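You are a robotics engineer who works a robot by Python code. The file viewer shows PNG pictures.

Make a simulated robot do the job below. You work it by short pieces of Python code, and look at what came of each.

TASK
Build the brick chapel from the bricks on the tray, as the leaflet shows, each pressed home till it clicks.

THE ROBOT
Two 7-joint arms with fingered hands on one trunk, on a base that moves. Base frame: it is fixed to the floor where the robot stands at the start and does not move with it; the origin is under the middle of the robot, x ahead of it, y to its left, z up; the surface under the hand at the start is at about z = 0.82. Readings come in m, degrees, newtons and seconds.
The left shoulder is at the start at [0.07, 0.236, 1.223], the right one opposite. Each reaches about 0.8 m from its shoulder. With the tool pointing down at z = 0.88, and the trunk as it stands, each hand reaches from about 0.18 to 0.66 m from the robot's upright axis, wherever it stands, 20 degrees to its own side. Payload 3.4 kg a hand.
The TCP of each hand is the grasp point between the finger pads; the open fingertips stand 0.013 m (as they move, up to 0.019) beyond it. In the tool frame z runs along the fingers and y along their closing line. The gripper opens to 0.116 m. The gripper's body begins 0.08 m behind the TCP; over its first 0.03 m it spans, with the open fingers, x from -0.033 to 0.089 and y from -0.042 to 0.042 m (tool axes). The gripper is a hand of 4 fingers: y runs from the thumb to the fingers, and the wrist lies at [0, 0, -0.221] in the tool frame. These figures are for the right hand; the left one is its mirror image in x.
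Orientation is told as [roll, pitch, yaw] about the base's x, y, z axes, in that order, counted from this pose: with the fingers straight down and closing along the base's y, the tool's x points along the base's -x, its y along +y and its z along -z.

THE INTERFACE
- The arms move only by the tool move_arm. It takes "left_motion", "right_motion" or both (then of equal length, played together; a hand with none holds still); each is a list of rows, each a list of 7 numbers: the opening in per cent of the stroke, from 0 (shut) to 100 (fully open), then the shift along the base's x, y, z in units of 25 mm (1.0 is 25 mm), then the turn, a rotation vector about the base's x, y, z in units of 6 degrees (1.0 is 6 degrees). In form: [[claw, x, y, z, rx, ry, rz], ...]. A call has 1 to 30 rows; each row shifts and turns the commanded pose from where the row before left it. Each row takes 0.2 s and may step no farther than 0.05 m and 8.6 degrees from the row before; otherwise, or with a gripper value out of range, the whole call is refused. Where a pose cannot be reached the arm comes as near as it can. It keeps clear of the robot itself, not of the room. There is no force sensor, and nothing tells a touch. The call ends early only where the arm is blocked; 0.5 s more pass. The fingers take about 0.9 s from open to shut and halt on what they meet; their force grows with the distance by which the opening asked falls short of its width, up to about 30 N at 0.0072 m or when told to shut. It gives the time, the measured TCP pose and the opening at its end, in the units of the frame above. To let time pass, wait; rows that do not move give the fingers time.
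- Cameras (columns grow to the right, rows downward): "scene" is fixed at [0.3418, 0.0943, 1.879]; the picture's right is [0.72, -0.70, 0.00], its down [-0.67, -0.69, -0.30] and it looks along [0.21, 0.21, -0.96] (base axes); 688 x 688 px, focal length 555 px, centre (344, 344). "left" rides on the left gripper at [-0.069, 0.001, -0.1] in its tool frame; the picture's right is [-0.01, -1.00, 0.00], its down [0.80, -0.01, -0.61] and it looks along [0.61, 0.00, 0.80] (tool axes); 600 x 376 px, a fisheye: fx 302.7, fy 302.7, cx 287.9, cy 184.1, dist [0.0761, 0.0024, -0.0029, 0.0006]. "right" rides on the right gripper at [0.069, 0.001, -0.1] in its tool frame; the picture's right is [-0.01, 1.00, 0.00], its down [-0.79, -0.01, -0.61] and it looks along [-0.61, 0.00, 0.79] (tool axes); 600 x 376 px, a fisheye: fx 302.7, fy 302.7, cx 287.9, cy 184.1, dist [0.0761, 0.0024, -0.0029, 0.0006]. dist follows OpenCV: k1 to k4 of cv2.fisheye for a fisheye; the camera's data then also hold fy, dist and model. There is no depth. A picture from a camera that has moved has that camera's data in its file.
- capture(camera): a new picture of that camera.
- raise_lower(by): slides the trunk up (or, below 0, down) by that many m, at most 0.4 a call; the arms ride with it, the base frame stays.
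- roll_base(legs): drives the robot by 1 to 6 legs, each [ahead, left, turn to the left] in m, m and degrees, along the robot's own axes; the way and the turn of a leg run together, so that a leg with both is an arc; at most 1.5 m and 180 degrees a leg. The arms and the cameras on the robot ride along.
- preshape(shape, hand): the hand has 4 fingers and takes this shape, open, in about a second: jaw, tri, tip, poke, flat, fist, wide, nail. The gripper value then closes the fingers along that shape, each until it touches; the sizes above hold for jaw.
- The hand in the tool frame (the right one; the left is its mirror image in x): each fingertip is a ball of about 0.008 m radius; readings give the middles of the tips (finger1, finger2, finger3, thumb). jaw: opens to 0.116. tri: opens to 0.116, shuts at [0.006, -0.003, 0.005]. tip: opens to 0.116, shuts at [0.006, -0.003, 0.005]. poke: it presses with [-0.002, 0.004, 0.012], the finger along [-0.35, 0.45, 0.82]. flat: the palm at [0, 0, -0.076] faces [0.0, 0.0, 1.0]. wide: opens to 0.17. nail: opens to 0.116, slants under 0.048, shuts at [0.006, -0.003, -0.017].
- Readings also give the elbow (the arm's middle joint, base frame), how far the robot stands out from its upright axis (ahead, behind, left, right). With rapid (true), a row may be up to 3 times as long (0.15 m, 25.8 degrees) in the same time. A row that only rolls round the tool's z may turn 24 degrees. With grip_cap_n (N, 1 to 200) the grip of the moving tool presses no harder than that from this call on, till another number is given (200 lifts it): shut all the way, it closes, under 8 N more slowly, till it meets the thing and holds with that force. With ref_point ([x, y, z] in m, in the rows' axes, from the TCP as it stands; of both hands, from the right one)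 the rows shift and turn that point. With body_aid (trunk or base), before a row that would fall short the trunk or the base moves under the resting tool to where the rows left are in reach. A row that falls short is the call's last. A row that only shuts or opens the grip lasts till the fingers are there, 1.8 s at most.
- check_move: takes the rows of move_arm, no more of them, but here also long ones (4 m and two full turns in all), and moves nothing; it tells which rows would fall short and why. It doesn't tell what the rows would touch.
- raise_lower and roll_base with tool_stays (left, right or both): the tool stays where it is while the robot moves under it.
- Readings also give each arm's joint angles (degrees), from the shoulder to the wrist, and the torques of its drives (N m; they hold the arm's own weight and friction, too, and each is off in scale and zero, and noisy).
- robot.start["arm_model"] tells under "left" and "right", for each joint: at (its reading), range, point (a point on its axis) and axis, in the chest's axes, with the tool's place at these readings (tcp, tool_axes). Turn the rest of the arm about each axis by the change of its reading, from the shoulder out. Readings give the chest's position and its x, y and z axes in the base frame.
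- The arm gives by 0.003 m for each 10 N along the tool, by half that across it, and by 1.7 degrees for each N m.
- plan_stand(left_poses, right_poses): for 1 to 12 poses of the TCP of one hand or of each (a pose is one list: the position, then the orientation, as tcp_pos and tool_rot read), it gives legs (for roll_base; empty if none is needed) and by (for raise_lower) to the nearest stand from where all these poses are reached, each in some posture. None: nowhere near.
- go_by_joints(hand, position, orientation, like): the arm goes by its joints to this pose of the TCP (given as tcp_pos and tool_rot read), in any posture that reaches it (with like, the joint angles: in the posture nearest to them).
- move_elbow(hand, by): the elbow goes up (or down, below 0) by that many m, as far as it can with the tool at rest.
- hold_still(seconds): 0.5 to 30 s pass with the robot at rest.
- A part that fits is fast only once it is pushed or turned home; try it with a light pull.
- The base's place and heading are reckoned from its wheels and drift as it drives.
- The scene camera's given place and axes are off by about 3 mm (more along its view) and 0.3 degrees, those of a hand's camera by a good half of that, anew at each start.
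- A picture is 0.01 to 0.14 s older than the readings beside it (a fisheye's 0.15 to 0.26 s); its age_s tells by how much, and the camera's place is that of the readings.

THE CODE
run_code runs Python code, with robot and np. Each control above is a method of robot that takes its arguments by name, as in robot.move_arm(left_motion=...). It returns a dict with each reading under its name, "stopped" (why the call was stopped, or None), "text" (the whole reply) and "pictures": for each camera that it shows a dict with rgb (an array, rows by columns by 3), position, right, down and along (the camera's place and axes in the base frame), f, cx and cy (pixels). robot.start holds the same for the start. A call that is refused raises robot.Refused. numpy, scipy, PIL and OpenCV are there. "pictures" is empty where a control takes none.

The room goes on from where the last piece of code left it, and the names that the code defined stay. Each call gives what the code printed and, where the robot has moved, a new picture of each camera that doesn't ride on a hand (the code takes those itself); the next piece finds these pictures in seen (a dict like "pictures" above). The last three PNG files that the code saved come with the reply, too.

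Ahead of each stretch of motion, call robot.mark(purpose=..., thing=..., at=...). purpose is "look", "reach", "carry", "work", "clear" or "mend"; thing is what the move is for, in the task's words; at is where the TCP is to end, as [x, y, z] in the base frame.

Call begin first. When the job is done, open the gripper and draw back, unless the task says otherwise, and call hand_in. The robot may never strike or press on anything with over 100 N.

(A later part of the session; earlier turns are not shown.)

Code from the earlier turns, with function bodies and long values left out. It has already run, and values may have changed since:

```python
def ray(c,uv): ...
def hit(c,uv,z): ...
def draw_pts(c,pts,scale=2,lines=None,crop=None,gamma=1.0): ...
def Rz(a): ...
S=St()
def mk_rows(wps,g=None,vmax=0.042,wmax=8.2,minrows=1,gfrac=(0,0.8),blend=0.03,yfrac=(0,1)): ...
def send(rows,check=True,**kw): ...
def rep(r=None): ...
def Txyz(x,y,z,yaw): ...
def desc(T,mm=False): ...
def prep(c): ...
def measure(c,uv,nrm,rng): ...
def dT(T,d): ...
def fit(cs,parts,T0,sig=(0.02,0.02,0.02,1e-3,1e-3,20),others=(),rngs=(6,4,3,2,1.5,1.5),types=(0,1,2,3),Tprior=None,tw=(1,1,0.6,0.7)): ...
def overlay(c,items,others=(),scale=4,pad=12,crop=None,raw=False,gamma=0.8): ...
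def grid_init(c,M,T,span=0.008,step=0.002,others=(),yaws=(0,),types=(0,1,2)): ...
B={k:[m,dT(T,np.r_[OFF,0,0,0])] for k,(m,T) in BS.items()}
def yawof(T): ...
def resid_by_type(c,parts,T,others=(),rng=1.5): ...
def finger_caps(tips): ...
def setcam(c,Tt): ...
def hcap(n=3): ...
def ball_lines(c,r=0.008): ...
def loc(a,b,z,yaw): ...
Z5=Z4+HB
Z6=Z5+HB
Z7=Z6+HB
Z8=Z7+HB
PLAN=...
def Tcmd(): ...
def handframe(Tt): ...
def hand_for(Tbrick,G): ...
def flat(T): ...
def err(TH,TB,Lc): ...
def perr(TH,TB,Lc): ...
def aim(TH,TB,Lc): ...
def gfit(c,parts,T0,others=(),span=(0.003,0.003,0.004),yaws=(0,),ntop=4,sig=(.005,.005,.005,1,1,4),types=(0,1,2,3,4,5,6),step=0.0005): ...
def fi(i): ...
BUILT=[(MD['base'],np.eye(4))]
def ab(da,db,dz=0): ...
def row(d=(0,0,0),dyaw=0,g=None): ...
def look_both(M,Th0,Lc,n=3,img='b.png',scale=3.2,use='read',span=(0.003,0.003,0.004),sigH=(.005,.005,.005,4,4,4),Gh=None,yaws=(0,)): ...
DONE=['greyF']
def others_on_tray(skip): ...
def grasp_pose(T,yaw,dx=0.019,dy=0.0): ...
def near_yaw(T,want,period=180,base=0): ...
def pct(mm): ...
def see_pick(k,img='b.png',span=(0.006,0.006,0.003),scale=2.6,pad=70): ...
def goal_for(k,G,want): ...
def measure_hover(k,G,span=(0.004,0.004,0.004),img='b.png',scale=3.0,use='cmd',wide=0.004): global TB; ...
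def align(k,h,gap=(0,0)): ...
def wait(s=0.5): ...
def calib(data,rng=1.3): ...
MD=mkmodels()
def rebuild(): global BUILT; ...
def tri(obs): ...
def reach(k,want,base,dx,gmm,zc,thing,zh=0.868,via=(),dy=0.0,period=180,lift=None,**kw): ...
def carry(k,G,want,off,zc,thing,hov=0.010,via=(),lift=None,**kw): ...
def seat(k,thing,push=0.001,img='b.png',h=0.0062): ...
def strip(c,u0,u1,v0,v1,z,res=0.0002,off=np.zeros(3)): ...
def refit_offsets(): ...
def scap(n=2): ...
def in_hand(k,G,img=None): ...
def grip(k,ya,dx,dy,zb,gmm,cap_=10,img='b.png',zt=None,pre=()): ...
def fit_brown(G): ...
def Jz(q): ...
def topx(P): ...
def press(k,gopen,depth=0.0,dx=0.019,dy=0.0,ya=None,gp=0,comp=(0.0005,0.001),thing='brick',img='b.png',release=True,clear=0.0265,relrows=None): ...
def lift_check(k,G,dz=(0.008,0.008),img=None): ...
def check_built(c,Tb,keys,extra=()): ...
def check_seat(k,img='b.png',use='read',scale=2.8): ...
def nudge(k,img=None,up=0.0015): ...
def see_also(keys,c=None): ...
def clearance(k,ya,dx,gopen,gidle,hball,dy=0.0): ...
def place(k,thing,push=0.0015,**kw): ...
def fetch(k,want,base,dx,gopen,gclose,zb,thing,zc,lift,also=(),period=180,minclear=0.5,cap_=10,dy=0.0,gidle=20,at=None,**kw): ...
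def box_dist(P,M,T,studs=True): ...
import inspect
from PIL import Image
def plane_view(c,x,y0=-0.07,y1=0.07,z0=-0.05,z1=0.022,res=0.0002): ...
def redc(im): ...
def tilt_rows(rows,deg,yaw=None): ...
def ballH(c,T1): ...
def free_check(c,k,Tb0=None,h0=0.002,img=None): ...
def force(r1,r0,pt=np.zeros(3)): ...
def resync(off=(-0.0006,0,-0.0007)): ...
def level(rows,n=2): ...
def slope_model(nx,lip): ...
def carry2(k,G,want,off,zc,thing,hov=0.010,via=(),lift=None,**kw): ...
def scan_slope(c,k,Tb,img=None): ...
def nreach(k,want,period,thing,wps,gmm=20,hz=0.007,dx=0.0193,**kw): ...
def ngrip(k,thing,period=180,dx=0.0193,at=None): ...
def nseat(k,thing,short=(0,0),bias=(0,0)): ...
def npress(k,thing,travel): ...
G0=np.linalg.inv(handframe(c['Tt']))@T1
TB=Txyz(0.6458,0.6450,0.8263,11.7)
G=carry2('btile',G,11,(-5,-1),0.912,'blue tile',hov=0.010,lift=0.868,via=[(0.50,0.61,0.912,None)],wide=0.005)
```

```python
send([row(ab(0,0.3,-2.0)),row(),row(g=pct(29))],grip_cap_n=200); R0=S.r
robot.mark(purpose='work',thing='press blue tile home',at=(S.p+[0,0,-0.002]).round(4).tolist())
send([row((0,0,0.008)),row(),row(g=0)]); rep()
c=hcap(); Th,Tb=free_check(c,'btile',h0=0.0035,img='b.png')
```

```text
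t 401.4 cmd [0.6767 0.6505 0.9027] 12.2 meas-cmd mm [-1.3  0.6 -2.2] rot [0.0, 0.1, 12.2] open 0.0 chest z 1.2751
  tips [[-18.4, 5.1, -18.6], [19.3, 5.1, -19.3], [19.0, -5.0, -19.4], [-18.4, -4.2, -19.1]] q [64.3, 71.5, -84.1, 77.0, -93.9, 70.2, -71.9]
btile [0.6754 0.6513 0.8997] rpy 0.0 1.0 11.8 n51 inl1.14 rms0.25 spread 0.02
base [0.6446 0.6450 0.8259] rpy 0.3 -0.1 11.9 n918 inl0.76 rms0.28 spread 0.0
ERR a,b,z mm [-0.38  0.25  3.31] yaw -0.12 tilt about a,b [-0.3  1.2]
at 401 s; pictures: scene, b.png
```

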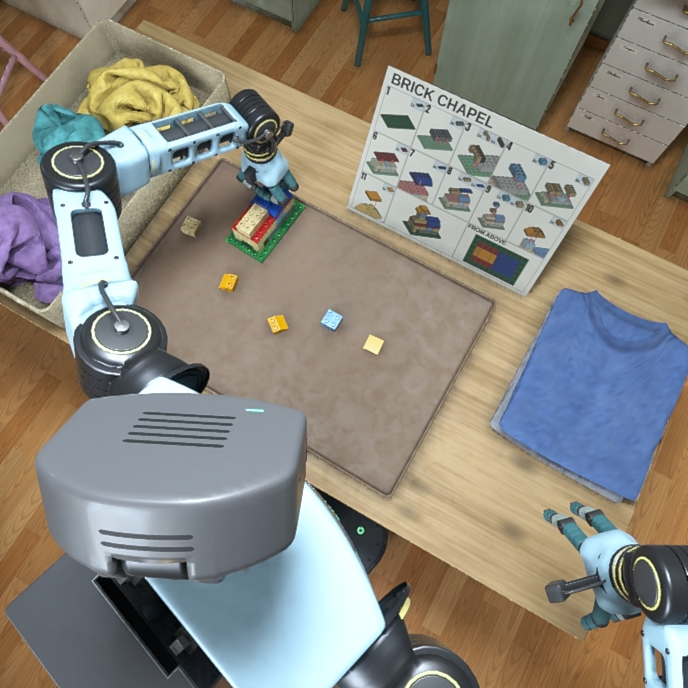

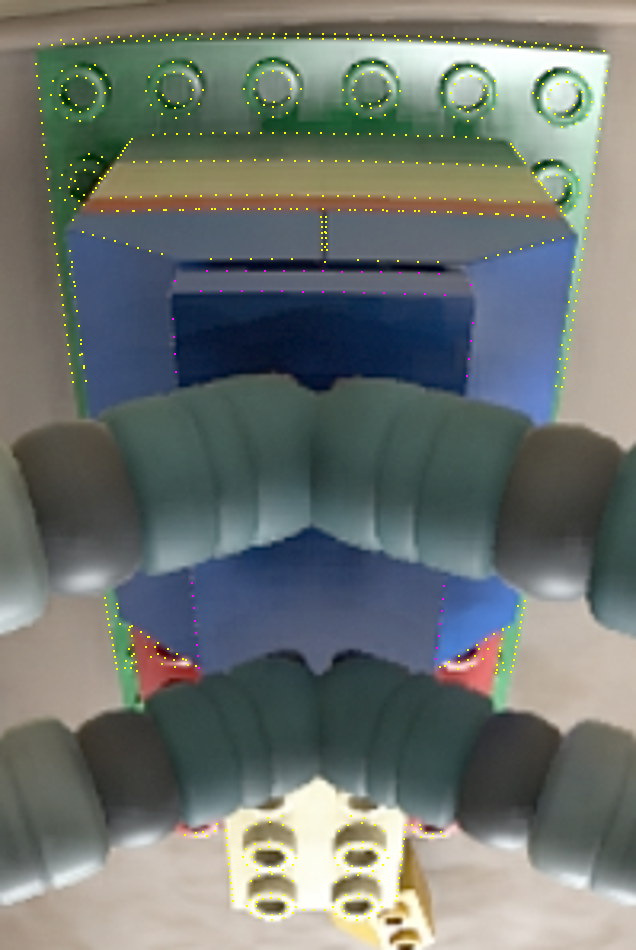

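```python
R0=S.r
send([row((0.0002,0.0001,-0.005))]+[row((0.0001,0.0004,-0.0049))]*4+[row(),row()]); rep(); print(force(S.r,R0,np.array([0,0,-0.011])))
c=hcap(); Th,Tb=free_check(c,'btile',h0=0.001,img='b.png')
```

```text
t 402.9 cmd [0.6773 0.6522 0.8781] 12.2 meas-cmd mm [-0.7 -1.1 11.6] rot [0.2, -0.4, 12.5] open 0.0 chest z 1.2743
  tips [[-19.0, 5.2, -20.8], [19.7, 4.9, -20.6], [19.0, -4.3, -20.5], [-19.1, -3.8, -20.4]] q [62.8, 69.8, -84.2, 74.2, -93.8, 68.3, -72.9]
(array([ -0.7,  -1. , -27.2]), array([-0.1, -0.1,  0.1, -0.1, -0. ,  0.1]))
btile [0.6760 0.6512 0.8960] rpy -1.4 1.2 12.1 n47 inl0.98 rms0.24 spread 0.01
base [0.6452 0.6451 0.8256] rpy 0.4 -0.1 12.1 n954 inl0.72 rms0.28 spread 0.0
ERR a,b,z mm [-0.53 -0.1  -0.1 ] yaw 0.01 tilt about a,b [-1.7  1.2]
at 403 s; pictures: scene, b.png
```

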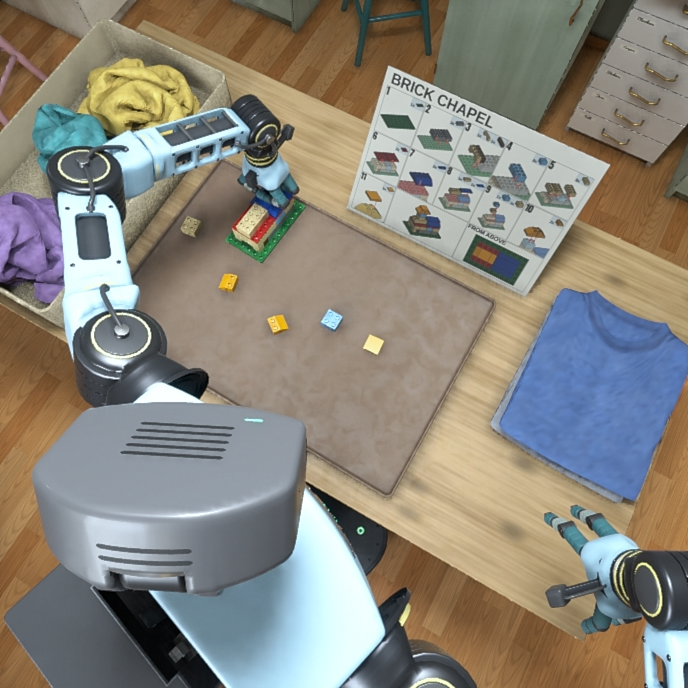

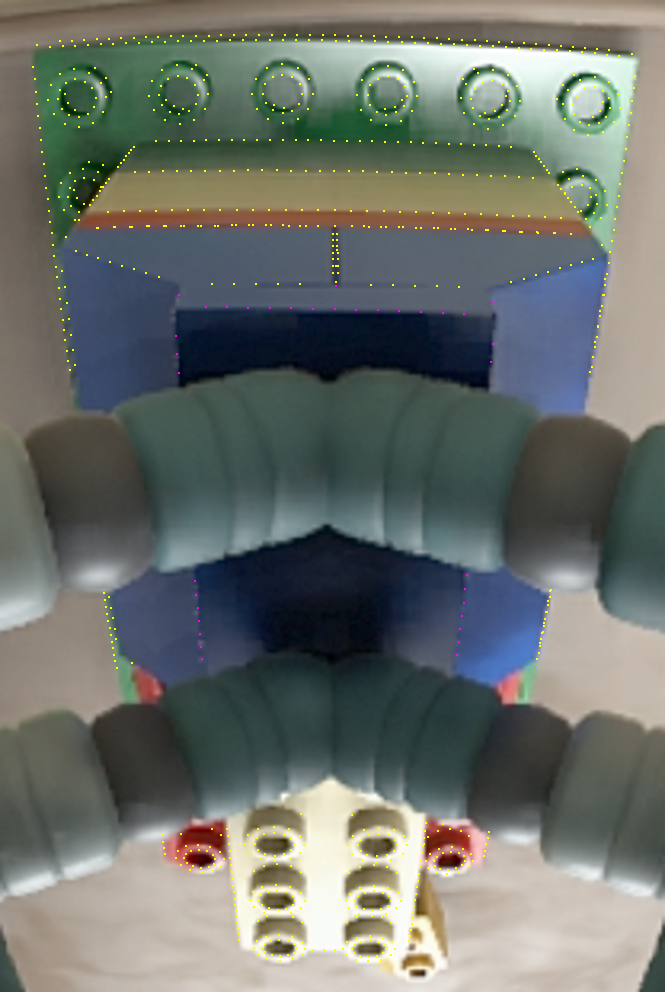

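```python
s=scap(); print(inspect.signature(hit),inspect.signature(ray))
Image.fromarray(s['rgb'][0:360,0:330].astype(np.uint8)).resize((1320,1440),Image.LANCZOS).save('a.png')
print(s['position'])
```

```text
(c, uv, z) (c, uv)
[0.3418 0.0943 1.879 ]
at 403 s; pictures: a.png
```

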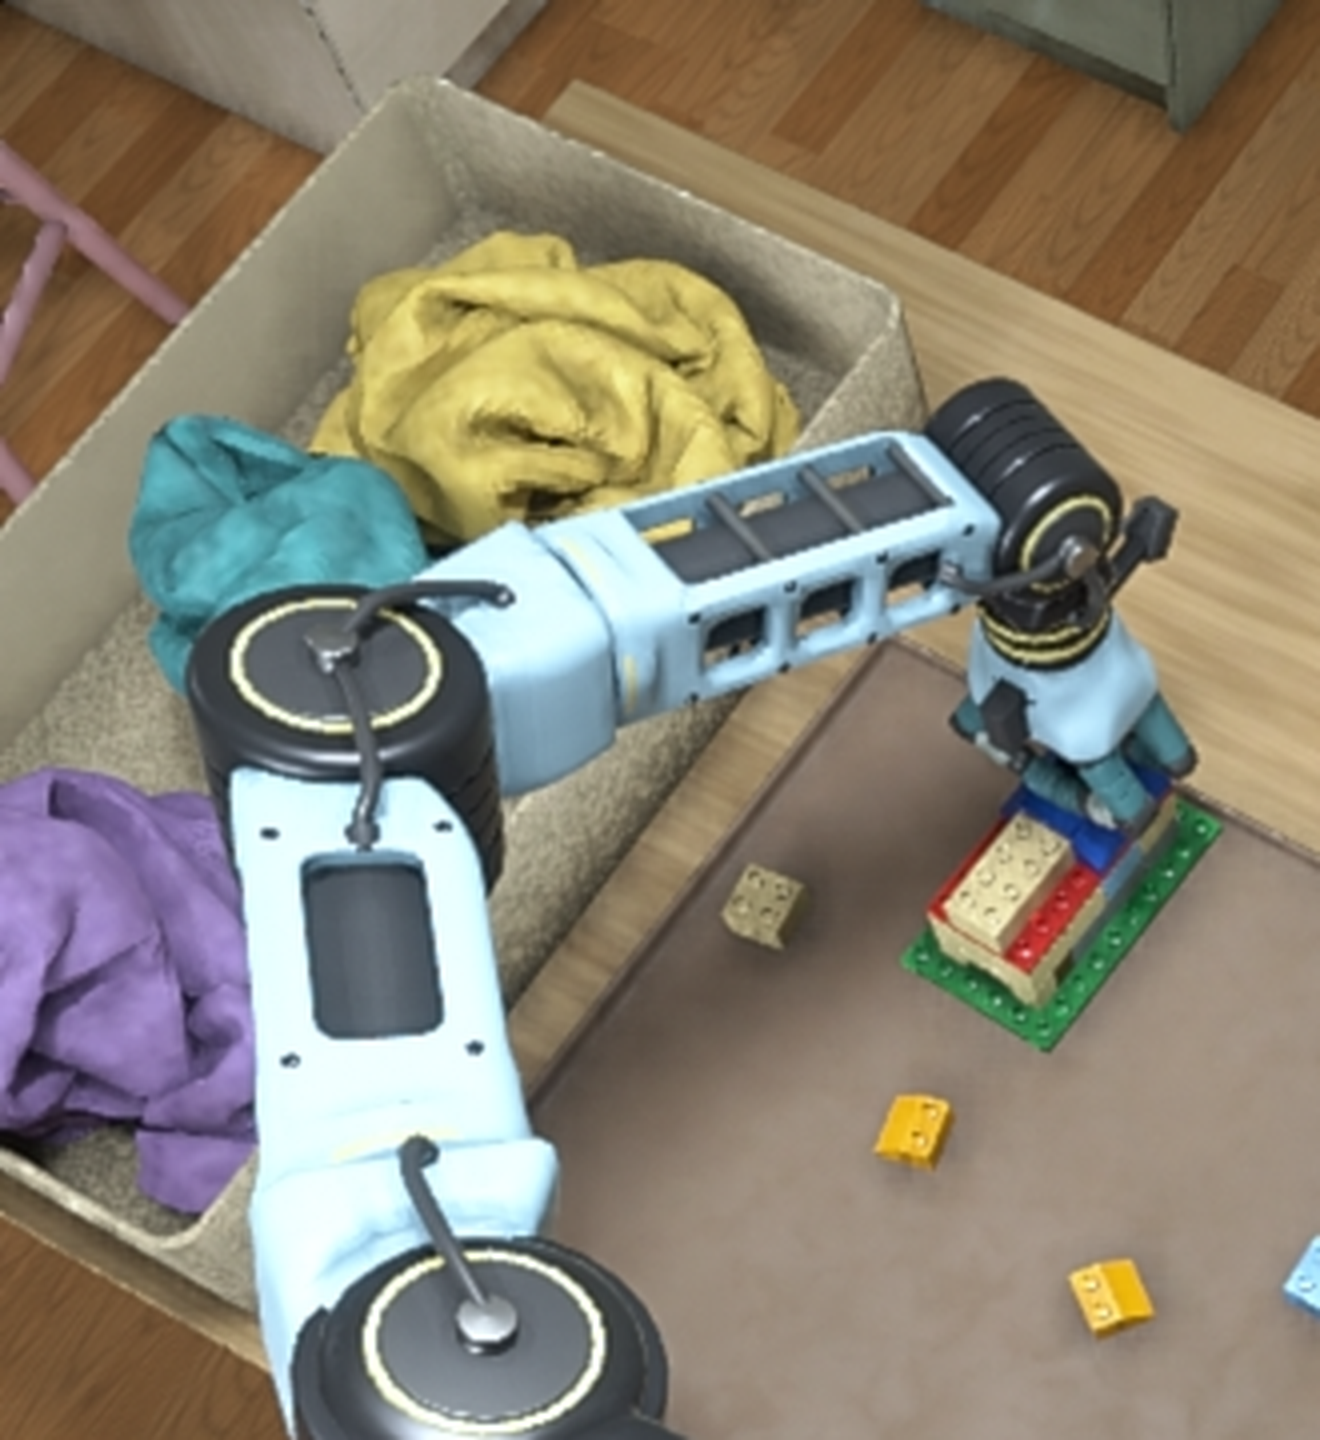

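```python
def H_(uv,z): return np.array(hit(s,np.array([uv],float)/4-0.375,z)).reshape(-1)[:3]
uvf=lambda p:(p@Rz(15.2)).round(4)
off=B['tan22'][1][:3,3]-H_((765,895),0.8455); off[2]=0; print('offset',off, uvf(B['tan22'][1][:3,3]))
for q in [(510,1005),(735,705),(925,425)]: print('bottom',uvf(H_(q,0.82)+off))
for z in (0.90,0.92,0.94,0.96): print(z,'top',uvf(H_((893,318),z)+off),uvf(H_((800,440),z)+off),uvf(H_((190,1235),z)+off))
for ya in (-66.5,23.5,113.5):
    p=grasp_pose(B['tan22'][1],ya,0.0193); print(ya,uvf(p),[uvf(p+Rz(ya)@np.array(v))[1] for v in [(-0.033,0.074,0),(-0.033,-0.074,0),(0.033,0.074,0),(0.033,-0.074,0),(0.089,0.02,0)]])
```

```text
offset [0.00680987 0.01082487 0.        ] [0.7035 0.5826 0.8258]
bottom [0.5903 0.6746 0.82  ]
bottom [0.7996 0.679  0.82  ]
bottom [1.0073 0.6935 0.82  ]
0.9 top [1.0079 0.696  0.9   ] [0.917  0.6935 0.9   ] [0.4006 0.6812 0.9   ]
0.92 top [0.9948 0.682  0.92  ] [0.9057 0.6796 0.92  ] [0.3999 0.6675 0.92  ]
0.94 top [0.9816 0.6679 0.94  ] [0.8944 0.6656 0.94  ] [0.3991 0.6538 0.94  ]
0.96 top [0.9685 0.6539 0.96  ] [0.8831 0.6516 0.96  ] [0.3984 0.6401 0.96  ]
-66.5 [0.7007 0.6017 0.8258] [np.float64(0.6451), np.float64(0.6237), np.float64(0.5798), np.float64(0.5584), np.float64(0.5165)]
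23.5 [0.6844 0.5798 0.8258] [np.float64(0.6483), np.float64(0.5019), np.float64(0.6578), np.float64(0.5114), np.float64(0.6125)]
113.5 [0.7063 0.5635 0.8258] [np.float64(0.5202), np.float64(0.5416), np.float64(0.5855), np.float64(0.6069), np.float64(0.6487)]
at 403 s; pictures: none, as the robot has not moved
```

```python
DONE.append('btile'); rebuild(); TB=Txyz(0.6460,0.6448,0.8263,11.9)
PLAN['tan22']=loc(3,3,Z5,0); PLAN['lb2']=loc(3,3,Z6,0)
robot.mark(purpose='clear',thing='blue tile',at=(S.p+[0,0,0.035]).round(4).tolist())
send([row((-0.0002,-0.0008,0.009)),row((-0.0002,-0.0006,0.010)),row((-0.002,0,0.016))])
c0=hcap()
T=nreach('tan22',23.5,90,'tan 2x2 brick',[(0.56,0.70,0.912,None)])
Tb,i2=gfit(c0,BUILT,TB,sig=(.005,.005,.005,1.5,1.5,3),span=(0.005,0.005,0.003),yaws=(-1,0,1)); print(desc(Tb),fi(i2)); check_built(c0,Tb,['btile','sl1','sl2','tanA'])
```

```text
t 406.3 cmd [0.5084 0.739  0.852 ] 23.5 meas-cmd mm [-1.  -0.7  0. ] rot [-0.2, 0.1, 23.5] open 0.0196 chest z 1.2702
  tips [[-18.6, 17.9, -17.3], [18.8, 18.1, -17.0], [19.5, -18.7, -17.1], [-18.9, -17.3, -17.3]] q [51.4, 96.5, -92.6, 90.0, -84.5, 49.0, -75.0]
tan22 [0.5276 0.7464 0.8265] rpy 0.0 -0.0 23.0 n186 inl0.66 rms0.26 spread 0.0 shift [ 1.5 -0.3  0.7]
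[[-2.1, 18.8, 42.8], [-39.5, 18.7, 42.5], [-39.8, -18.1, 42.7], [-1.5, -16.4, 42.8]]
[0.6471 0.6455 0.8266] rpy 0.1 -0.1 12.0 n1000 inl0.78 rms0.28 spread 0.0
  btile n68 inl1.14 rms0.20 spread 0.01 ERR a,b,z mm [-0.14  0.   -0.04] yaw -0.07 tilt about a,b [ 0.4 -0.2]
  tanA n87 inl0.36 rms0.31 spread 0.01 ERR a,b,z mm [-0.14  0.03 -0.03] yaw 0.00 tilt about a,b [-0.   0.1]
at 406 s; pictures: scene, b.png
```

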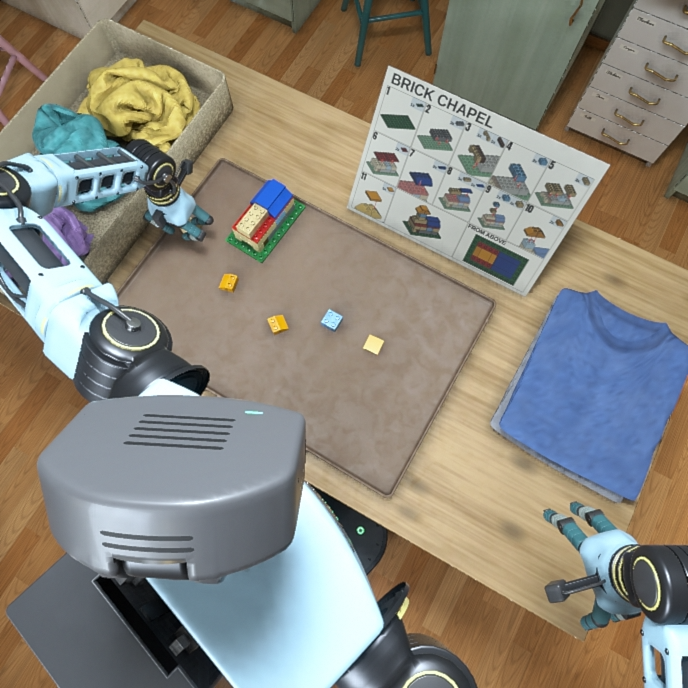

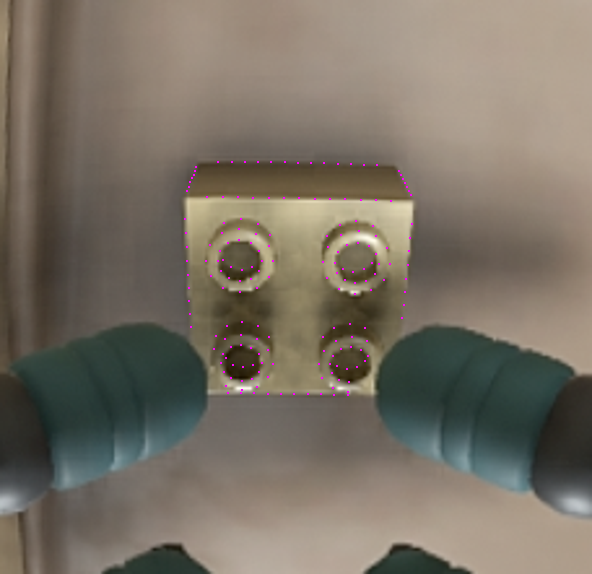

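```python
TB=Txyz(0.6465,0.6452,0.8263,11.9)
G=ngrip('tan22','tan 2x2 brick',period=90,dx=0.0203)
if G is not None: G=carry2('tan22',G,11,(-3,-1),0.922,'tan 2x2 brick',hov=0.009,lift=0.918,wide=0.005)
```

```text
t 408.8 cmd [0.5089 0.7384 0.8362] 23.0 meas-cmd mm [-0.8  1.4  1.6] rot [0.0, 0.0, 23.0] open 0.0079 chest z 1.2703
  tips [[-18.7, 14.3, -16.7], [19.0, 7.5, -18.2], [18.9, -7.2, -18.3], [-18.7, -14.6, -17.1]] q [50.3, 94.2, -93.6, 87.4, -83.8, 47.0, -76.2]
[0.5279 0.7463 0.8250] rpy 0.4 -0.1 22.8 n138 inl0.71 rms0.22 spread 0.0
balls in its frame [[-1.8, 14.6, 27.7], [-39.5, 7.7, 29.4], [-39.4, -7.0, 29.6], [-1.8, -14.3, 28.4]]
[20.54 -0.14 -11.15]mm rpy 0.42 -0.10 -0.17
t 409.8 cmd [0.5089 0.7384 0.8522] 23.0 meas-cmd mm [-1.4  0.7  0.8] rot [0.0, 0.1, 23.0] open 0.0079 chest z 1.2702
  tips [[-18.7, 14.3, -16.7], [19.0, 7.5, -18.2], [18.9, -7.2, -18.3], [-18.7, -14.6, -17.1]] q [50.9, 96.2, -92.1, 89.5, -84.3, 49.1, -75.7]
tan22 [0.5279 0.7466 0.8412] rpy 0.8 -0.2 22.7 n139 inl0.66 rms0.23 spread 0.0 | in hand [20.66 0.09 -10.96]mm rpy 0.81 -0.17 -0.30 HELD
t 411.7 cmd [0.5923 0.6326 0.9167] 12.2 meas-cmd mm [-1.   1.  -1.1] rot [-0.1, 0.2, 12.3] open 0.0079 chest z 1.2703
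  tips [[-18.7, 14.3, -16.7], [18.5, 5.7, -18.7], [18.8, -7.1, -19.3], [-19.4, -14.8, -17.9]] q [54.5, 89.3, -77.8, 102.4, -95.7, 67.5, -63.5]
held [20.75 -0.57 -10.77]mm rpy -1.46 -0.10 0.14 n140 inl0.59 rms0.27 spread 0.0
base [0.6467 0.6436 0.8274] rpy 0.3 -0.3 11.9 n505 inl0.70 rms0.26 spread 0.0
ERR a,b,z mm [-2.34  0.34  8.26] yaw 0.40 tilt about a,b [-1.7  0.2]
at 412 s; pictures: scene, b.png
```

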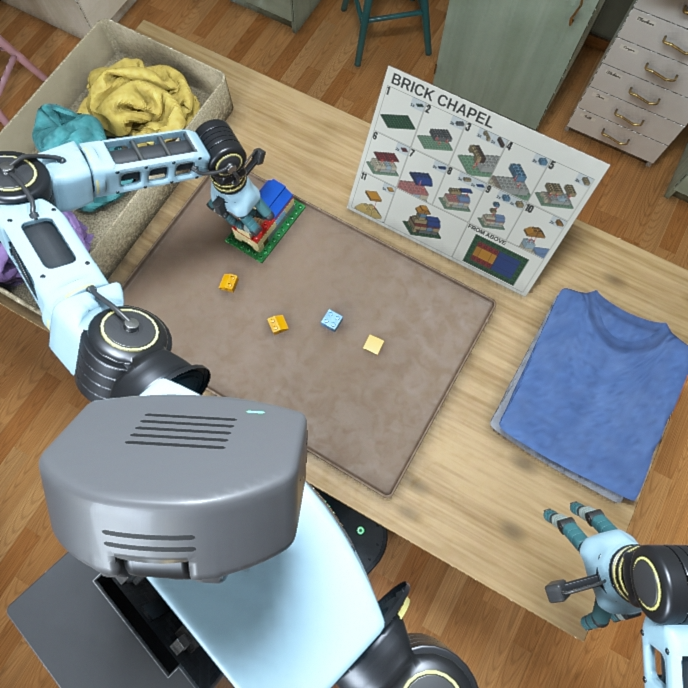

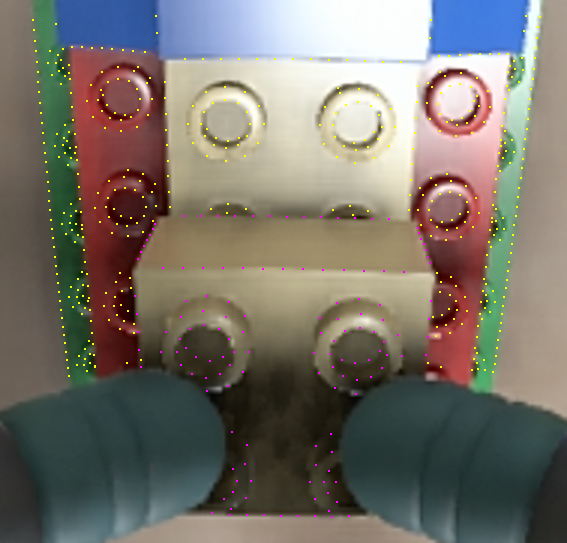

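```python
if nseat('tan22','tan 2x2 brick',bias=(0.3,0.5)): Th,Tb=npress('tan22','tan 2x2 brick',0.015)
```

```text
t 412.7 cmd [0.5948 0.6332 0.914 ] 11.8 meas-cmd mm [-1.3  0.7 -0.8] rot [0.0, 0.2, 11.9] open 0.0079 chest z 1.2703
  tips [[-18.7, 14.3, -16.7], [18.5, 5.7, -18.7], [18.8, -7.1, -19.3], [-19.4, -14.8, -17.9]] q [54.4, 88.8, -77.8, 101.7, -95.7, 67.4, -64.1]
held [20.78 -0.54 -10.78]mm rpy -1.41 -0.20 0.16 n140 inl0.62 rms0.26 spread 0.0
base [0.6472 0.6442 0.8267] rpy 0.3 -0.4 11.7 n483 inl0.72 rms0.25 spread 0.01
ERR a,b,z mm [-0.2  -0.25  5.6 ] yaw 0.30 tilt about a,b [-1.7  0.2]
t 413.4 cmd [0.5948 0.6332 0.911 ] 11.8 meas-cmd mm [-2.   0.9 -0.5] rot [0.0, 0.1, 11.8] open 0.0079 chest z 1.2704
  tips [[-18.7, 14.3, -16.7], [18.5, 5.7, -18.7], [18.8, -7.1, -19.3], [-19.4, -14.8, -17.9]] q [54.1, 88.6, -77.9, 101.4, -95.8, 67.0, -64.2]
held [20.47 -0.46 -10.84]mm rpy -1.11 0.41 0.31 n139 inl0.67 rms0.23 spread 0.0
base [0.6466 0.6443 0.8257] rpy 0.3 -0.3 12.1 n481 inl0.72 rms0.25 spread 0.01
ERR a,b,z mm [-0.01 -0.11  3.7 ] yaw 0.01 tilt about a,b [-1.4  0.7]
aligned
t 414.4 cmd [0.5951 0.6342 0.896 ] 11.8 meas-cmd mm [-0.9 -1.   7.8] rot [0.0, -0.8, 12.0] open 0.0105 chest z 1.2703
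  tips [[-19.3, 13.7, -18.4], [18.5, 5.7, -18.7], [18.8, -7.1, -19.3], [-19.4, -13.9, -19.1]] q [53.2, 88.1, -78.4, 100.8, -96.6, 64.9, -63.9]
(array([  0.1,  -0.7, -18.4]), array([-0. , -0.1,  0.1, -0.1,  0. ,  0.2]))
tan22 [0.6143 0.6376 0.8962] rpy 0.1 -0.3 12.3 n127 inl0.72 rms0.23 spread 0.0
base [0.6460 0.6447 0.8258] rpy 0.2 -0.4 12.2 n477 inl0.73 rms0.27 spread 0.01
ERR a,b,z mm [ 0.01 -0.07  0.18] yaw 0.10 tilt about a,b [-0.1  0.1]
at 414 s; pictures: scene, b.png
```

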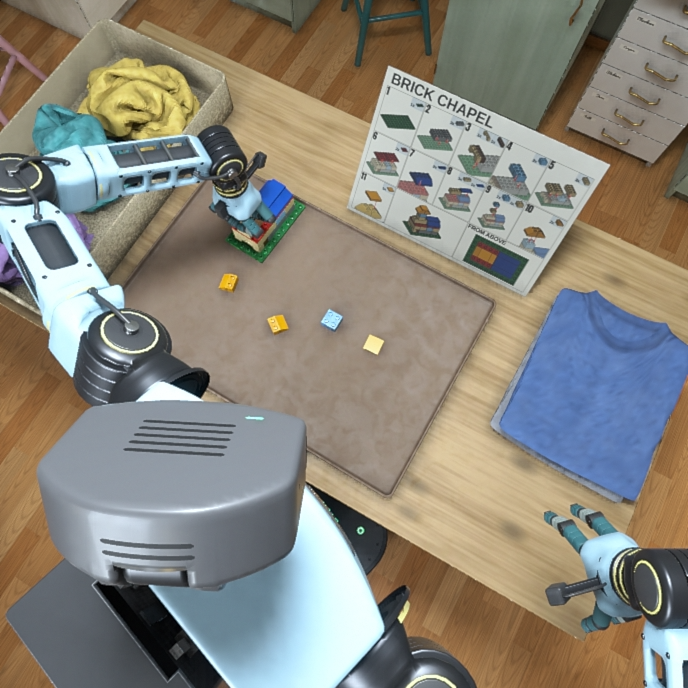

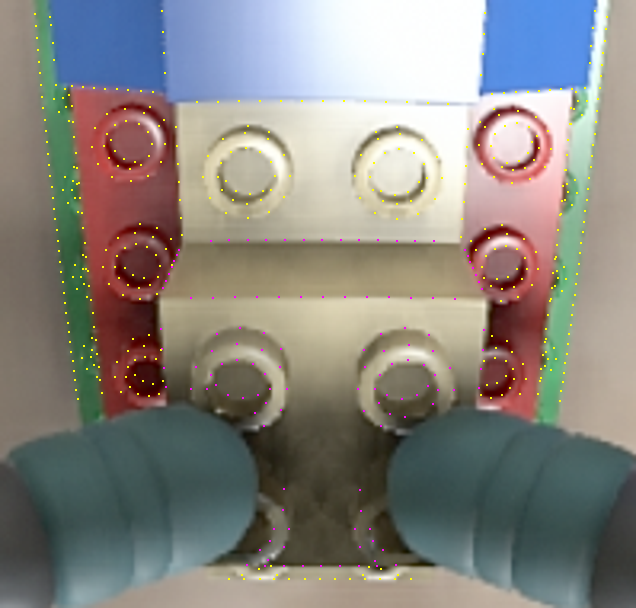

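```python
DONE.append('tan22'); rebuild(); TB=Txyz(0.6470,0.6445,0.8263,12.1)
def nclear(thing,defl=0.008):
    robot.mark(purpose='clear',thing=thing,at=(S.p+[0,0,defl+0.022]).round(4).tolist())
    send([row((-0.0002,-0.0008,defl)),row((0,-0.0002,0.003),g=pct(20)),row((0,0,0.004),g=pct(20)),row((0,0,0.015),g=pct(20))],grip_cap_n=200)
nclear('tan 2x2 brick'); c0=hcap()
T=nreach('lb2',15,90,'light blue 2x2 brick',[(0.59,0.55,0.927,None)],dx=0.0203,img=None)
G=ngrip('lb2','light blue 2x2 brick',period=90,dx=0.0203)
if G is not None: G=carry2('lb2',G,11,(-2,-1),0.942,'light blue 2x2 brick',hov=0.009,lift=0.90,via=[(0.59,0.52,0.942,None)],wide=0.005)
Tb,i2=gfit(c0,BUILT,TB,sig=(.005,.005,.005,1.5,1.5,3),span=(0.005,0.005,0.003),yaws=(-1,0,1)); print(desc(Tb),fi(i2)); check_built(c0,Tb,['tan22','tanA'])
```

```text
t 418.2 cmd [0.5732 0.3789 0.8516] 15.5 meas-cmd mm [-2.2  1.  -1.4] rot [0.2, 0.2, 15.4] open 0.0201 chest z 1.2711
  tips [[-19.0, 17.6, -18.3], [18.9, 17.7, -16.6], [19.4, -17.8, -16.8], [-19.5, -17.6, -18.0]] q [50.4, 59.3, -84.7, 117.3, -121.7, 74.3, -13.0]
lb2 [0.5936 0.3849 0.8273] rpy -0.0 -0.0 15.6 n189 inl0.67 rms0.25 spread 0.0 shift [0.9 0.6 1.9]
[[-2.3, 17.2, 42.6], [-40.2, 17.3, 40.9], [-40.7, -18.2, 41.1], [-1.8, -18.0, 42.3]]
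t 420.7 cmd [0.574  0.3795 0.837 ] 15.6 meas-cmd mm [-1.8  1.4 -0.3] rot [0.1, 0.2, 16.0] open 0.0072 chest z 1.2711
  tips [[-19.3, 15.3, -17.3], [19.2, 6.4, -17.8], [19.5, -7.6, -18.8], [-19.3, -14.3, -18.4]] q [49.2, 58.3, -85.2, 115.2, -122.9, 72.8, -12.9]
[0.5941 0.3858 0.8271] rpy 0.1 -1.0 15.3 n140 inl0.69 rms0.24 spread 0.0
balls in its frame [[-1.3, 14.6, 27.3], [-39.8, 5.5, 28.4], [-40.0, -8.5, 29.5], [-1.2, -15.0, 28.4]]
[21.03 0.75 -9.97]mm rpy 0.15 -0.97 -0.28
t 421.6 cmd [0.574  0.3795 0.853 ] 15.6 meas-cmd mm [-2.6  0.  -1.3] rot [0.1, 0.2, 16.0] open 0.0072 chest z 1.271
  tips [[-19.3, 15.3, -17.3], [19.8, 7.5, -19.2], [19.1, -6.9, -17.8], [-19.1, -12.8, -17.0]] q [50.4, 59.5, -84.2, 117.5, -121.4, 74.7, -12.7]
lb2 [0.5941 0.3858 0.8424] rpy -0.1 -1.0 15.8 n131 inl0.68 rms0.24 spread 0.0 | in hand [20.99 0.75 -10.67]mm rpy -0.10 -0.99 0.23 HELD
t 424.1 cmd [0.5936 0.6313 0.9356] 11.9 meas-cmd mm [-1.5  1.4 -0.9] rot [-0.1, 0.1, 12.0] open 0.0075 chest z 1.2712
  tips [[-19.1, 14.3, -16.4], [19.0, 6.4, -17.9], [19.1, -6.9, -17.8], [-18.4, -13.9, -17.9]] q [56.1, 90.9, -76.4, 104.3, -94.6, 70.2, -63.6]
held [21.19 0.39 -10.36]mm rpy -0.45 -1.10 -0.06 n134 inl0.67 rms0.25 spread 0.02
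base [0.6468 0.6464 0.8254] rpy 0.5 -0.4 11.9 n589 inl0.70 rms0.26 spread 0.0
ERR a,b,z mm [-1.32 -2.49 10.51] yaw -0.08 tilt about a,b [-0.9 -0.7]
[0.6481 0.6441 0.8267] rpy 0.3 -0.3 12.1 n810 inl0.64 rms0.27 spread 0.0
  tan22 n126 inl0.37 rms0.25 spread 0.0 ERR a,b,z mm [ 0.08 -0.01  0.14] yaw -0.10 tilt about a,b [-0.  0.]
  tanA n75 inl0.39 rms0.25 spread 1.82 ERR a,b,z mm [0.2  0.01 0.63] yaw -0.06 tilt about a,b [0.  0.1]
at 424 s; pictures: scene, b.png
```

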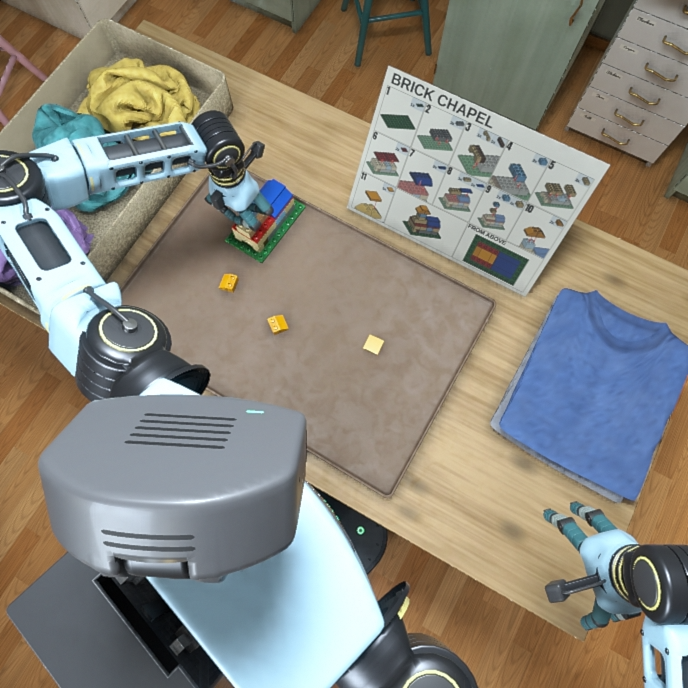

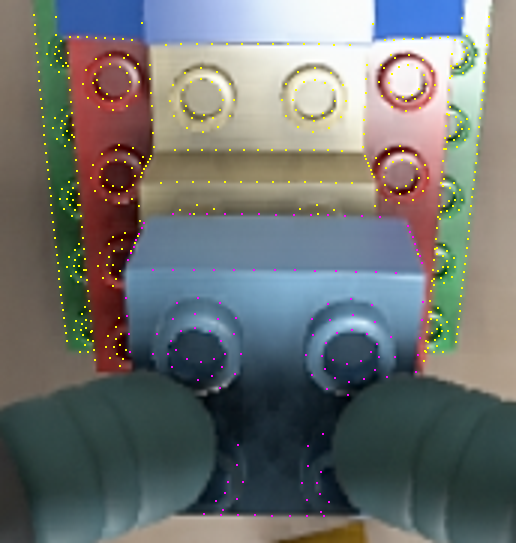

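```python
if nseat('lb2','light blue 2x2 brick',bias=(0.0,0.2)): Th,Tb=npress('lb2','light blue 2x2 brick',0.015)
```

```text
t 425.0 cmd [0.5943 0.6342 0.9307] 11.9 meas-cmd mm [-1.1  0.7 -1. ] rot [0.0, 0.1, 12.1] open 0.0075 chest z 1.2712
  tips [[-19.1, 14.3, -16.4], [19.0, 6.4, -17.9], [19.1, -6.9, -17.8], [-18.4, -13.9, -17.9]] q [55.6, 90.4, -76.6, 103.2, -94.8, 69.5, -64.0]
held [21.10 0.45 -10.42]mm rpy -0.16 -0.91 -0.11 n134 inl0.62 rms0.27 spread 0.02
base [0.6467 0.6444 0.8256] rpy 0.3 -0.3 11.9 n573 inl0.73 rms0.26 spread 0.01
ERR a,b,z mm [0.26 1.81 4.29] yaw -0.03 tilt about a,b [-0.5 -0.6]
t 425.9 cmd [0.5944 0.6324 0.929 ] 12.0 meas-cmd mm [-1.6 -0.3  0.3] rot [0.0, 0.0, 12.0] open 0.0076 chest z 1.2712
  tips [[-19.0, 14.9, -17.2], [19.0, 6.4, -17.9], [19.1, -6.9, -17.8], [-18.4, -13.9, -17.9]] q [55.5, 90.2, -76.7, 103.4, -95.1, 69.4, -63.7]
held [21.11 0.23 -10.42]mm rpy -0.94 -0.90 0.05 n137 inl0.66 rms0.25 spread 0.0
base [0.6466 0.6442 0.8257] rpy 0.3 -0.3 12.0 n581 inl0.72 rms0.25 spread 0.02
ERR a,b,z mm [ 0.07 -0.06  3.74] yaw 0.05 tilt about a,b [-1.2 -0.6]
aligned
t 427.0 cmd [0.5947 0.6334 0.914 ] 12.0 meas-cmd mm [-1.7  0.1  9.6] rot [0.0, -1.0, 12.1] open 0.0098 chest z 1.2698
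  tips [[-19.1, 15.5, -18.7], [18.3, 5.5, -19.0], [18.9, -7.3, -19.5], [-19.3, -14.0, -19.7]] q [54.7, 89.7, -77.1, 102.6, -95.7, 67.4, -63.7]
(array([ -0.5,   0.1, -16.5]), array([ 0.3, -0.2, -0.1, -0.2,  0. ,  0.4]))
lb2 [0.6131 0.6386 0.9163] rpy 0.2 -0.6 12.2 n141 inl0.62 rms0.27 spread 0.0
base [0.6447 0.6458 0.8267] rpy 0.2 -0.4 12.1 n552 inl0.75 rms0.27 spread 0.17
ERR a,b,z mm [ 0.18 -0.05  0.2 ] yaw 0.14 tilt about a,b [-0.  -0.1]
at 427 s; pictures: scene, b.png
```

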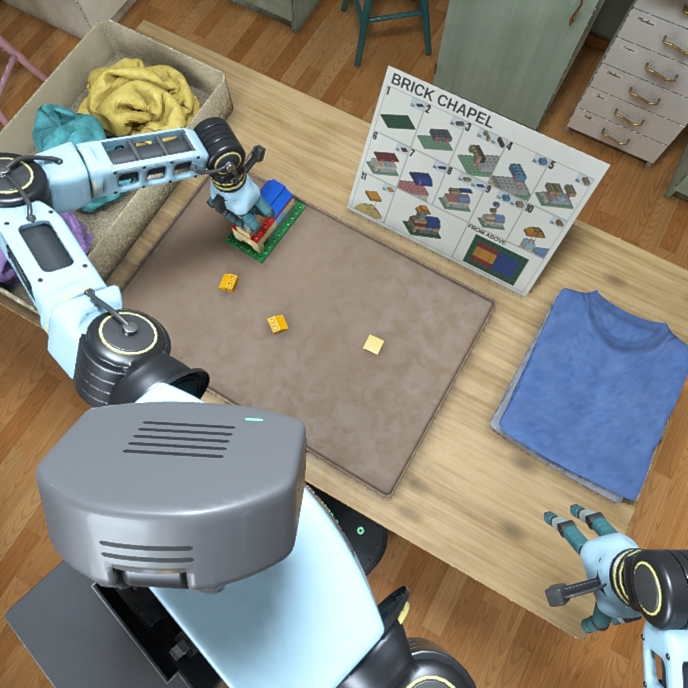

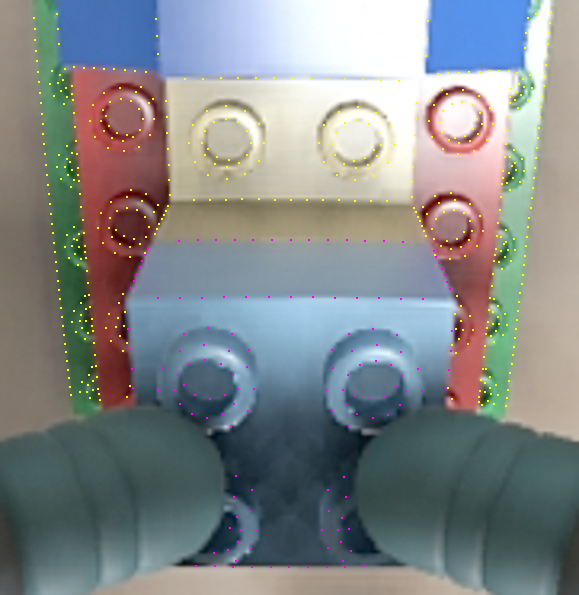

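```python
DONE.append('lb2'); rebuild(); TB=Txyz(0.6468,0.6445,0.8263,12.0)
PLAN['os2']=loc(4,3,Z7,90); PLAN['os1']=loc(2,3,Z7,-90); PLAN['otile']=loc(3,3,Z8,0)
nclear('light blue 2x2 brick',0.0095); c0=hcap()
def sreach(k,base,want,dx,thing,wps,gmm=23,hz=0.012):
    m,T=B[k]; ya=near_yaw(T,want,360,base); p=grasp_pose(T,ya,dx,0); top=T[2,3]+MD[m].h
    robot.mark(purpose='reach',thing=thing,at=[round(p[0],4),round(p[1],4),round(T[2,3]+0.0125,4)])
    rows=mk_rows([*wps,(p[0],p[1],top+0.04,None),(p[0],p[1],top+hz,ya)],g=pct(gmm),gfrac=(0,0.5),yfrac=(0.15,0.9),blend=0.025)+[row(g=pct(gmm))]*2
    send(rows,grip_cap_n=200); rep()
    c,T=see_pick(k,span=(0.008,0.008,0.003)); print(ballH(c,T)); return T
T=sreach('os2',-90,-20,0.0286,'orange slope',[(0.555,0.56,0.945,None)],hz=0.008)
Tb,i2=gfit(c0,BUILT,TB,sig=(.005,.005,.005,1.5,1.5,3),span=(0.005,0.005,0.003),yaws=(-1,0,1)); print(desc(Tb),fi(i2)); check_built(c0,Tb,['lb2','tanA'])
```

```text
t 430.4 cmd [0.4812 0.4674 0.853 ] -19.5 meas-cmd mm [-2.8  1.6 -0.4] rot [0.2, 0.3, -19.2] open 0.0223 chest z 1.2713
  tips [[-18.8, 19.0, -18.0], [19.0, 18.8, -17.2], [18.4, -19.3, -17.0], [-18.2, -18.7, -17.2]] q [40.3, 85.6, -85.5, 133.0, -126.7, 61.8, -52.4]
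os2 [0.5115 0.4538 0.8265] rpy -0.0 -0.0 69.4 n144 inl0.88 rms0.26 spread 0.0 shift [ 3.4 -4.   0.7]
[[21.4, 14.7, 44.5], [20.5, 52.5, 43.7], [-17.6, 51.2, 43.5], [-16.3, 14.6, 43.7]]
[0.6465 0.6437 0.8277] rpy 0.3 -0.2 11.9 n843 inl0.69 rms0.26 spread 0.0
  lb2 n126 inl0.34 rms0.27 spread 0.0 ERR a,b,z mm [ 0.03 -0.05  0.04] yaw 0.00 tilt about a,b [-0. -0.]
  tanA n52 inl0.21 rms0.45 spread 0.78 ERR a,b,z mm [ 0.78  0.28 -1.03] yaw 0.05 tilt about a,b [-0.   0.1]
at 430 s; pictures: scene, b.png
```

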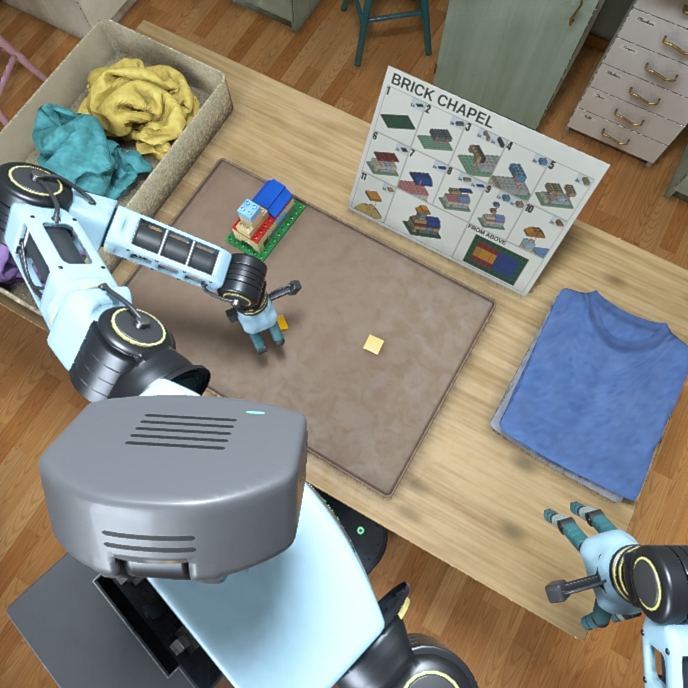

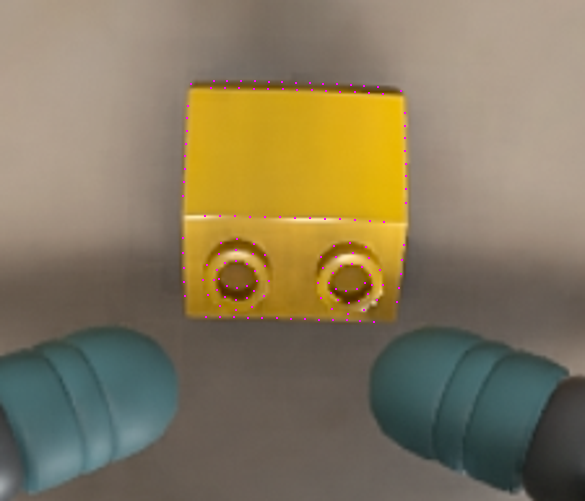

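```python
def sdown(k,base,dx,hz,period=360):
    m,T=B[k]; ya=near_yaw(T,S.yaw,period,base); p=grasp_pose(T,ya,dx,0); z=T[2,3]+hz
    send(mk_rows([(p[0],p[1],z+0.007,None),(p[0],p[1],z,ya)],minrows=3,blend=0.004)+[row(),row()]); rep()
    c=hcap(); T1,info=gfit(c,MD[m],T,span=(0.003,0.003,0.003),yaws=(-1,0,1),sig=(.01,.01,.01,0.3,0.3,15),step=0.0006); print(desc(T1),fi(info)); print(ballH(c,T1))
    G0=np.linalg.inv(handframe(c['Tt']))@T1; print(desc(G0,True)); B[k][1]=T1; return G0
def sshut(k,pre=()):
    m,T=B[k]; R0=S.r
    send(list(pre)+[row(g=0),row(g=0),row(g=0),row(g=0)],grip_cap_n=5); rep(); print(force(S.r,R0))
    c=hcap(); T1,info=gfit(c,MD[m],T,span=(0.003,0.003,0.003),yaws=(-2,0,2),sig=(.01,.01,.01,3,3,15),step=0.0006); print(desc(T1),fi(info)); print(ballH(c,T1))
    G0=np.linalg.inv(handframe(c['Tt']))@T1; print(desc(G0,True))
    draw_pts(c,None,scale=4,lines=ball_lines(c),crop=(170,60,410,290),gamma=0.7).save('a.png'); return G0
G0=sdown('os2',-90,0.0286,0.0125)
if abs(G0[0,3]-0.0286)<0.0013 and abs(G0[1,3])<0.0018 and abs(G0[2,3]+0.0125)<0.0008: G0=sshut('os2')
```

```text
t 431.5 cmd [0.4847 0.4639 0.839 ] -20.6 meas-cmd mm [-1.1  0.3 -1.2] rot [0.1, 0.3, -20.4] open 0.0223 chest z 1.2713
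  tips [[-18.8, 19.0, -18.0], [19.0, 18.8, -17.2], [18.4, -19.3, -17.0], [-18.2, -18.7, -17.2]] q [39.5, 82.6, -85.9, 130.1, -128.0, 61.2, -53.0]
[0.5103 0.4538 0.8269] rpy -0.1 -0.0 69.4 n125 inl0.76 rms0.30 spread 0.01
[[19.4, 8.7, 30.1], [19.2, 46.5, 29.3], [-18.9, 45.9, 29.2], [-18.3, 9.3, 29.3]]
[27.49 -0.43 -12.10]mm rpy -0.06 -0.02 89.97
t 432.9 cmd [0.4847 0.4639 0.839 ] -20.6 meas-cmd mm [-1.5  0.4 -0.7] rot [0.0, 0.3, -20.5] open 0.0092 chest z 1.2713
  tips [[-18.7, 15.7, -17.5], [18.8, 6.1, -17.3], [19.5, -6.8, -17.6], [-18.9, -14.8, -16.4]] q [39.5, 82.7, -85.9, 130.2, -128.0, 61.1, -52.9]
(array([-1.1,  0.1,  0.2]), array([ 0. , -0.1,  0.1, -0.1,  0.2,  0.2]))
[0.5107 0.4541 0.8272] rpy 0.8 0.0 69.5 n97 inl0.93 rms0.21 spread 0.01
[[15.7, 9.4, 29.1], [6.2, 47.0, 28.4], [-6.7, 47.7, 28.7], [-14.8, 9.3, 28.0]]
[27.75 -0.04 -11.77]mm rpy 0.84 0.04 90.15
at 433 s; pictures: scene, a.png
```

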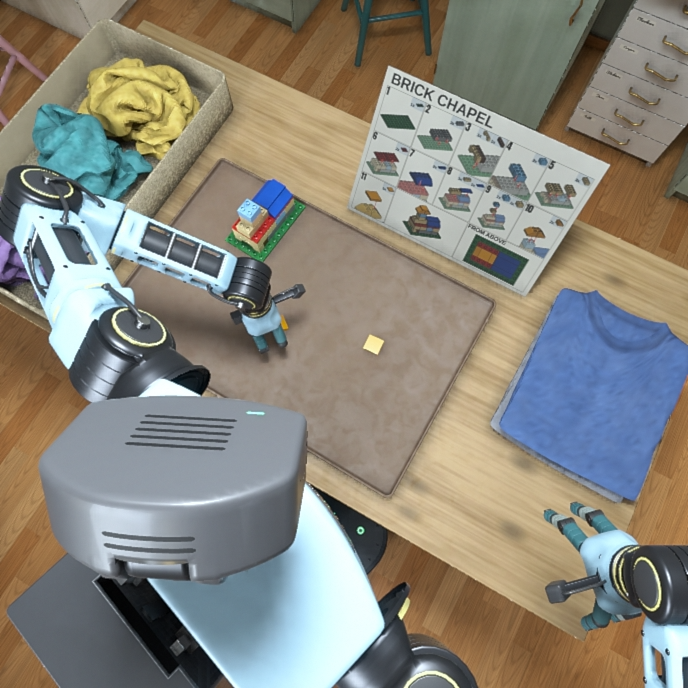

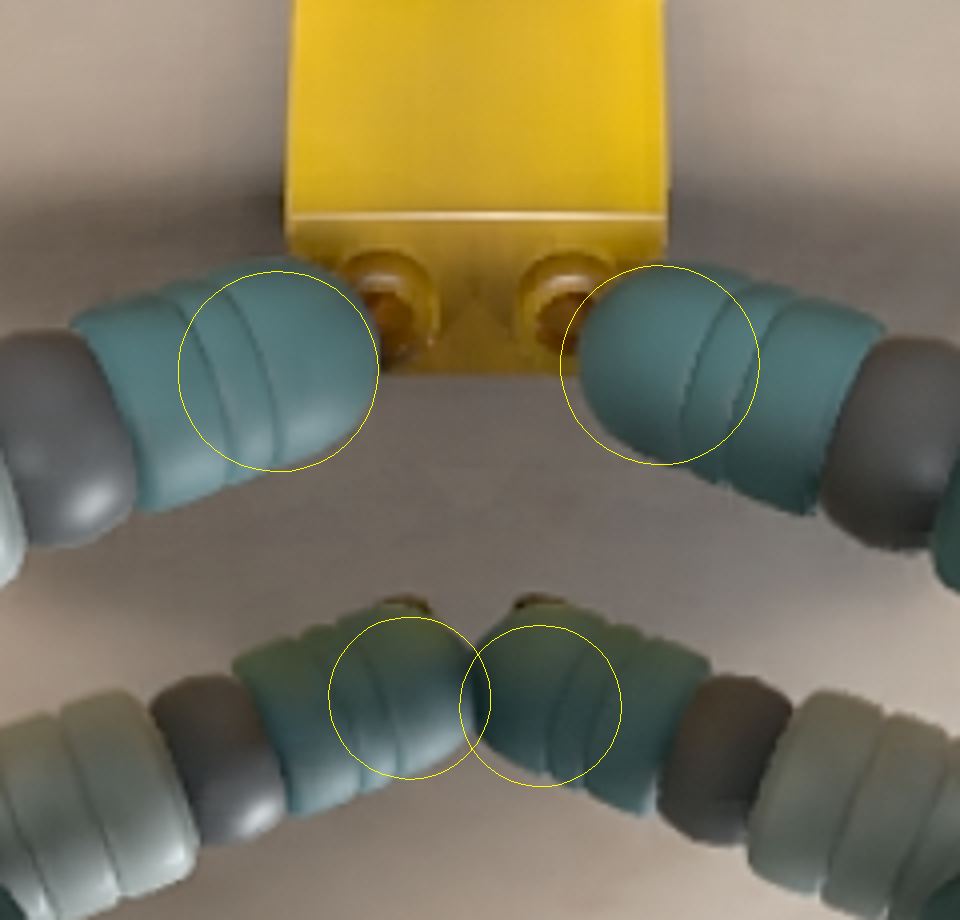

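```python
robot.mark(purpose='carry',thing='orange slope',at=((TB@PLAN['os2'])[:3,3]+[-0.027,-0.006,0.012]).round(4).tolist())
G,held=lift_check('os2',G0,dz=(0.008,0.008),img='b.png')
```

```text
t 433.8 cmd [0.4847 0.4639 0.855 ] -20.6 meas-cmd mm [-0.6 -0.8  0.7] rot [0.0, 0.2, -20.5] open 0.0092 chest z 1.2705
  tips [[-18.7, 15.7, -17.5], [19.3, 6.7, -18.4], [18.9, -6.0, -18.7], [-18.9, -14.8, -16.4]] q [40.5, 84.5, -84.7, 132.8, -126.2, 62.9, -53.2]
os2 [0.5105 0.4541 0.8429] rpy 1.1 0.1 69.4 n97 inl0.92 rms0.22 spread 0.0 | in hand [27.53 -0.12 -12.10]mm rpy 1.12 0.05 90.05 HELD
at 434 s; pictures: scene, b.png
```

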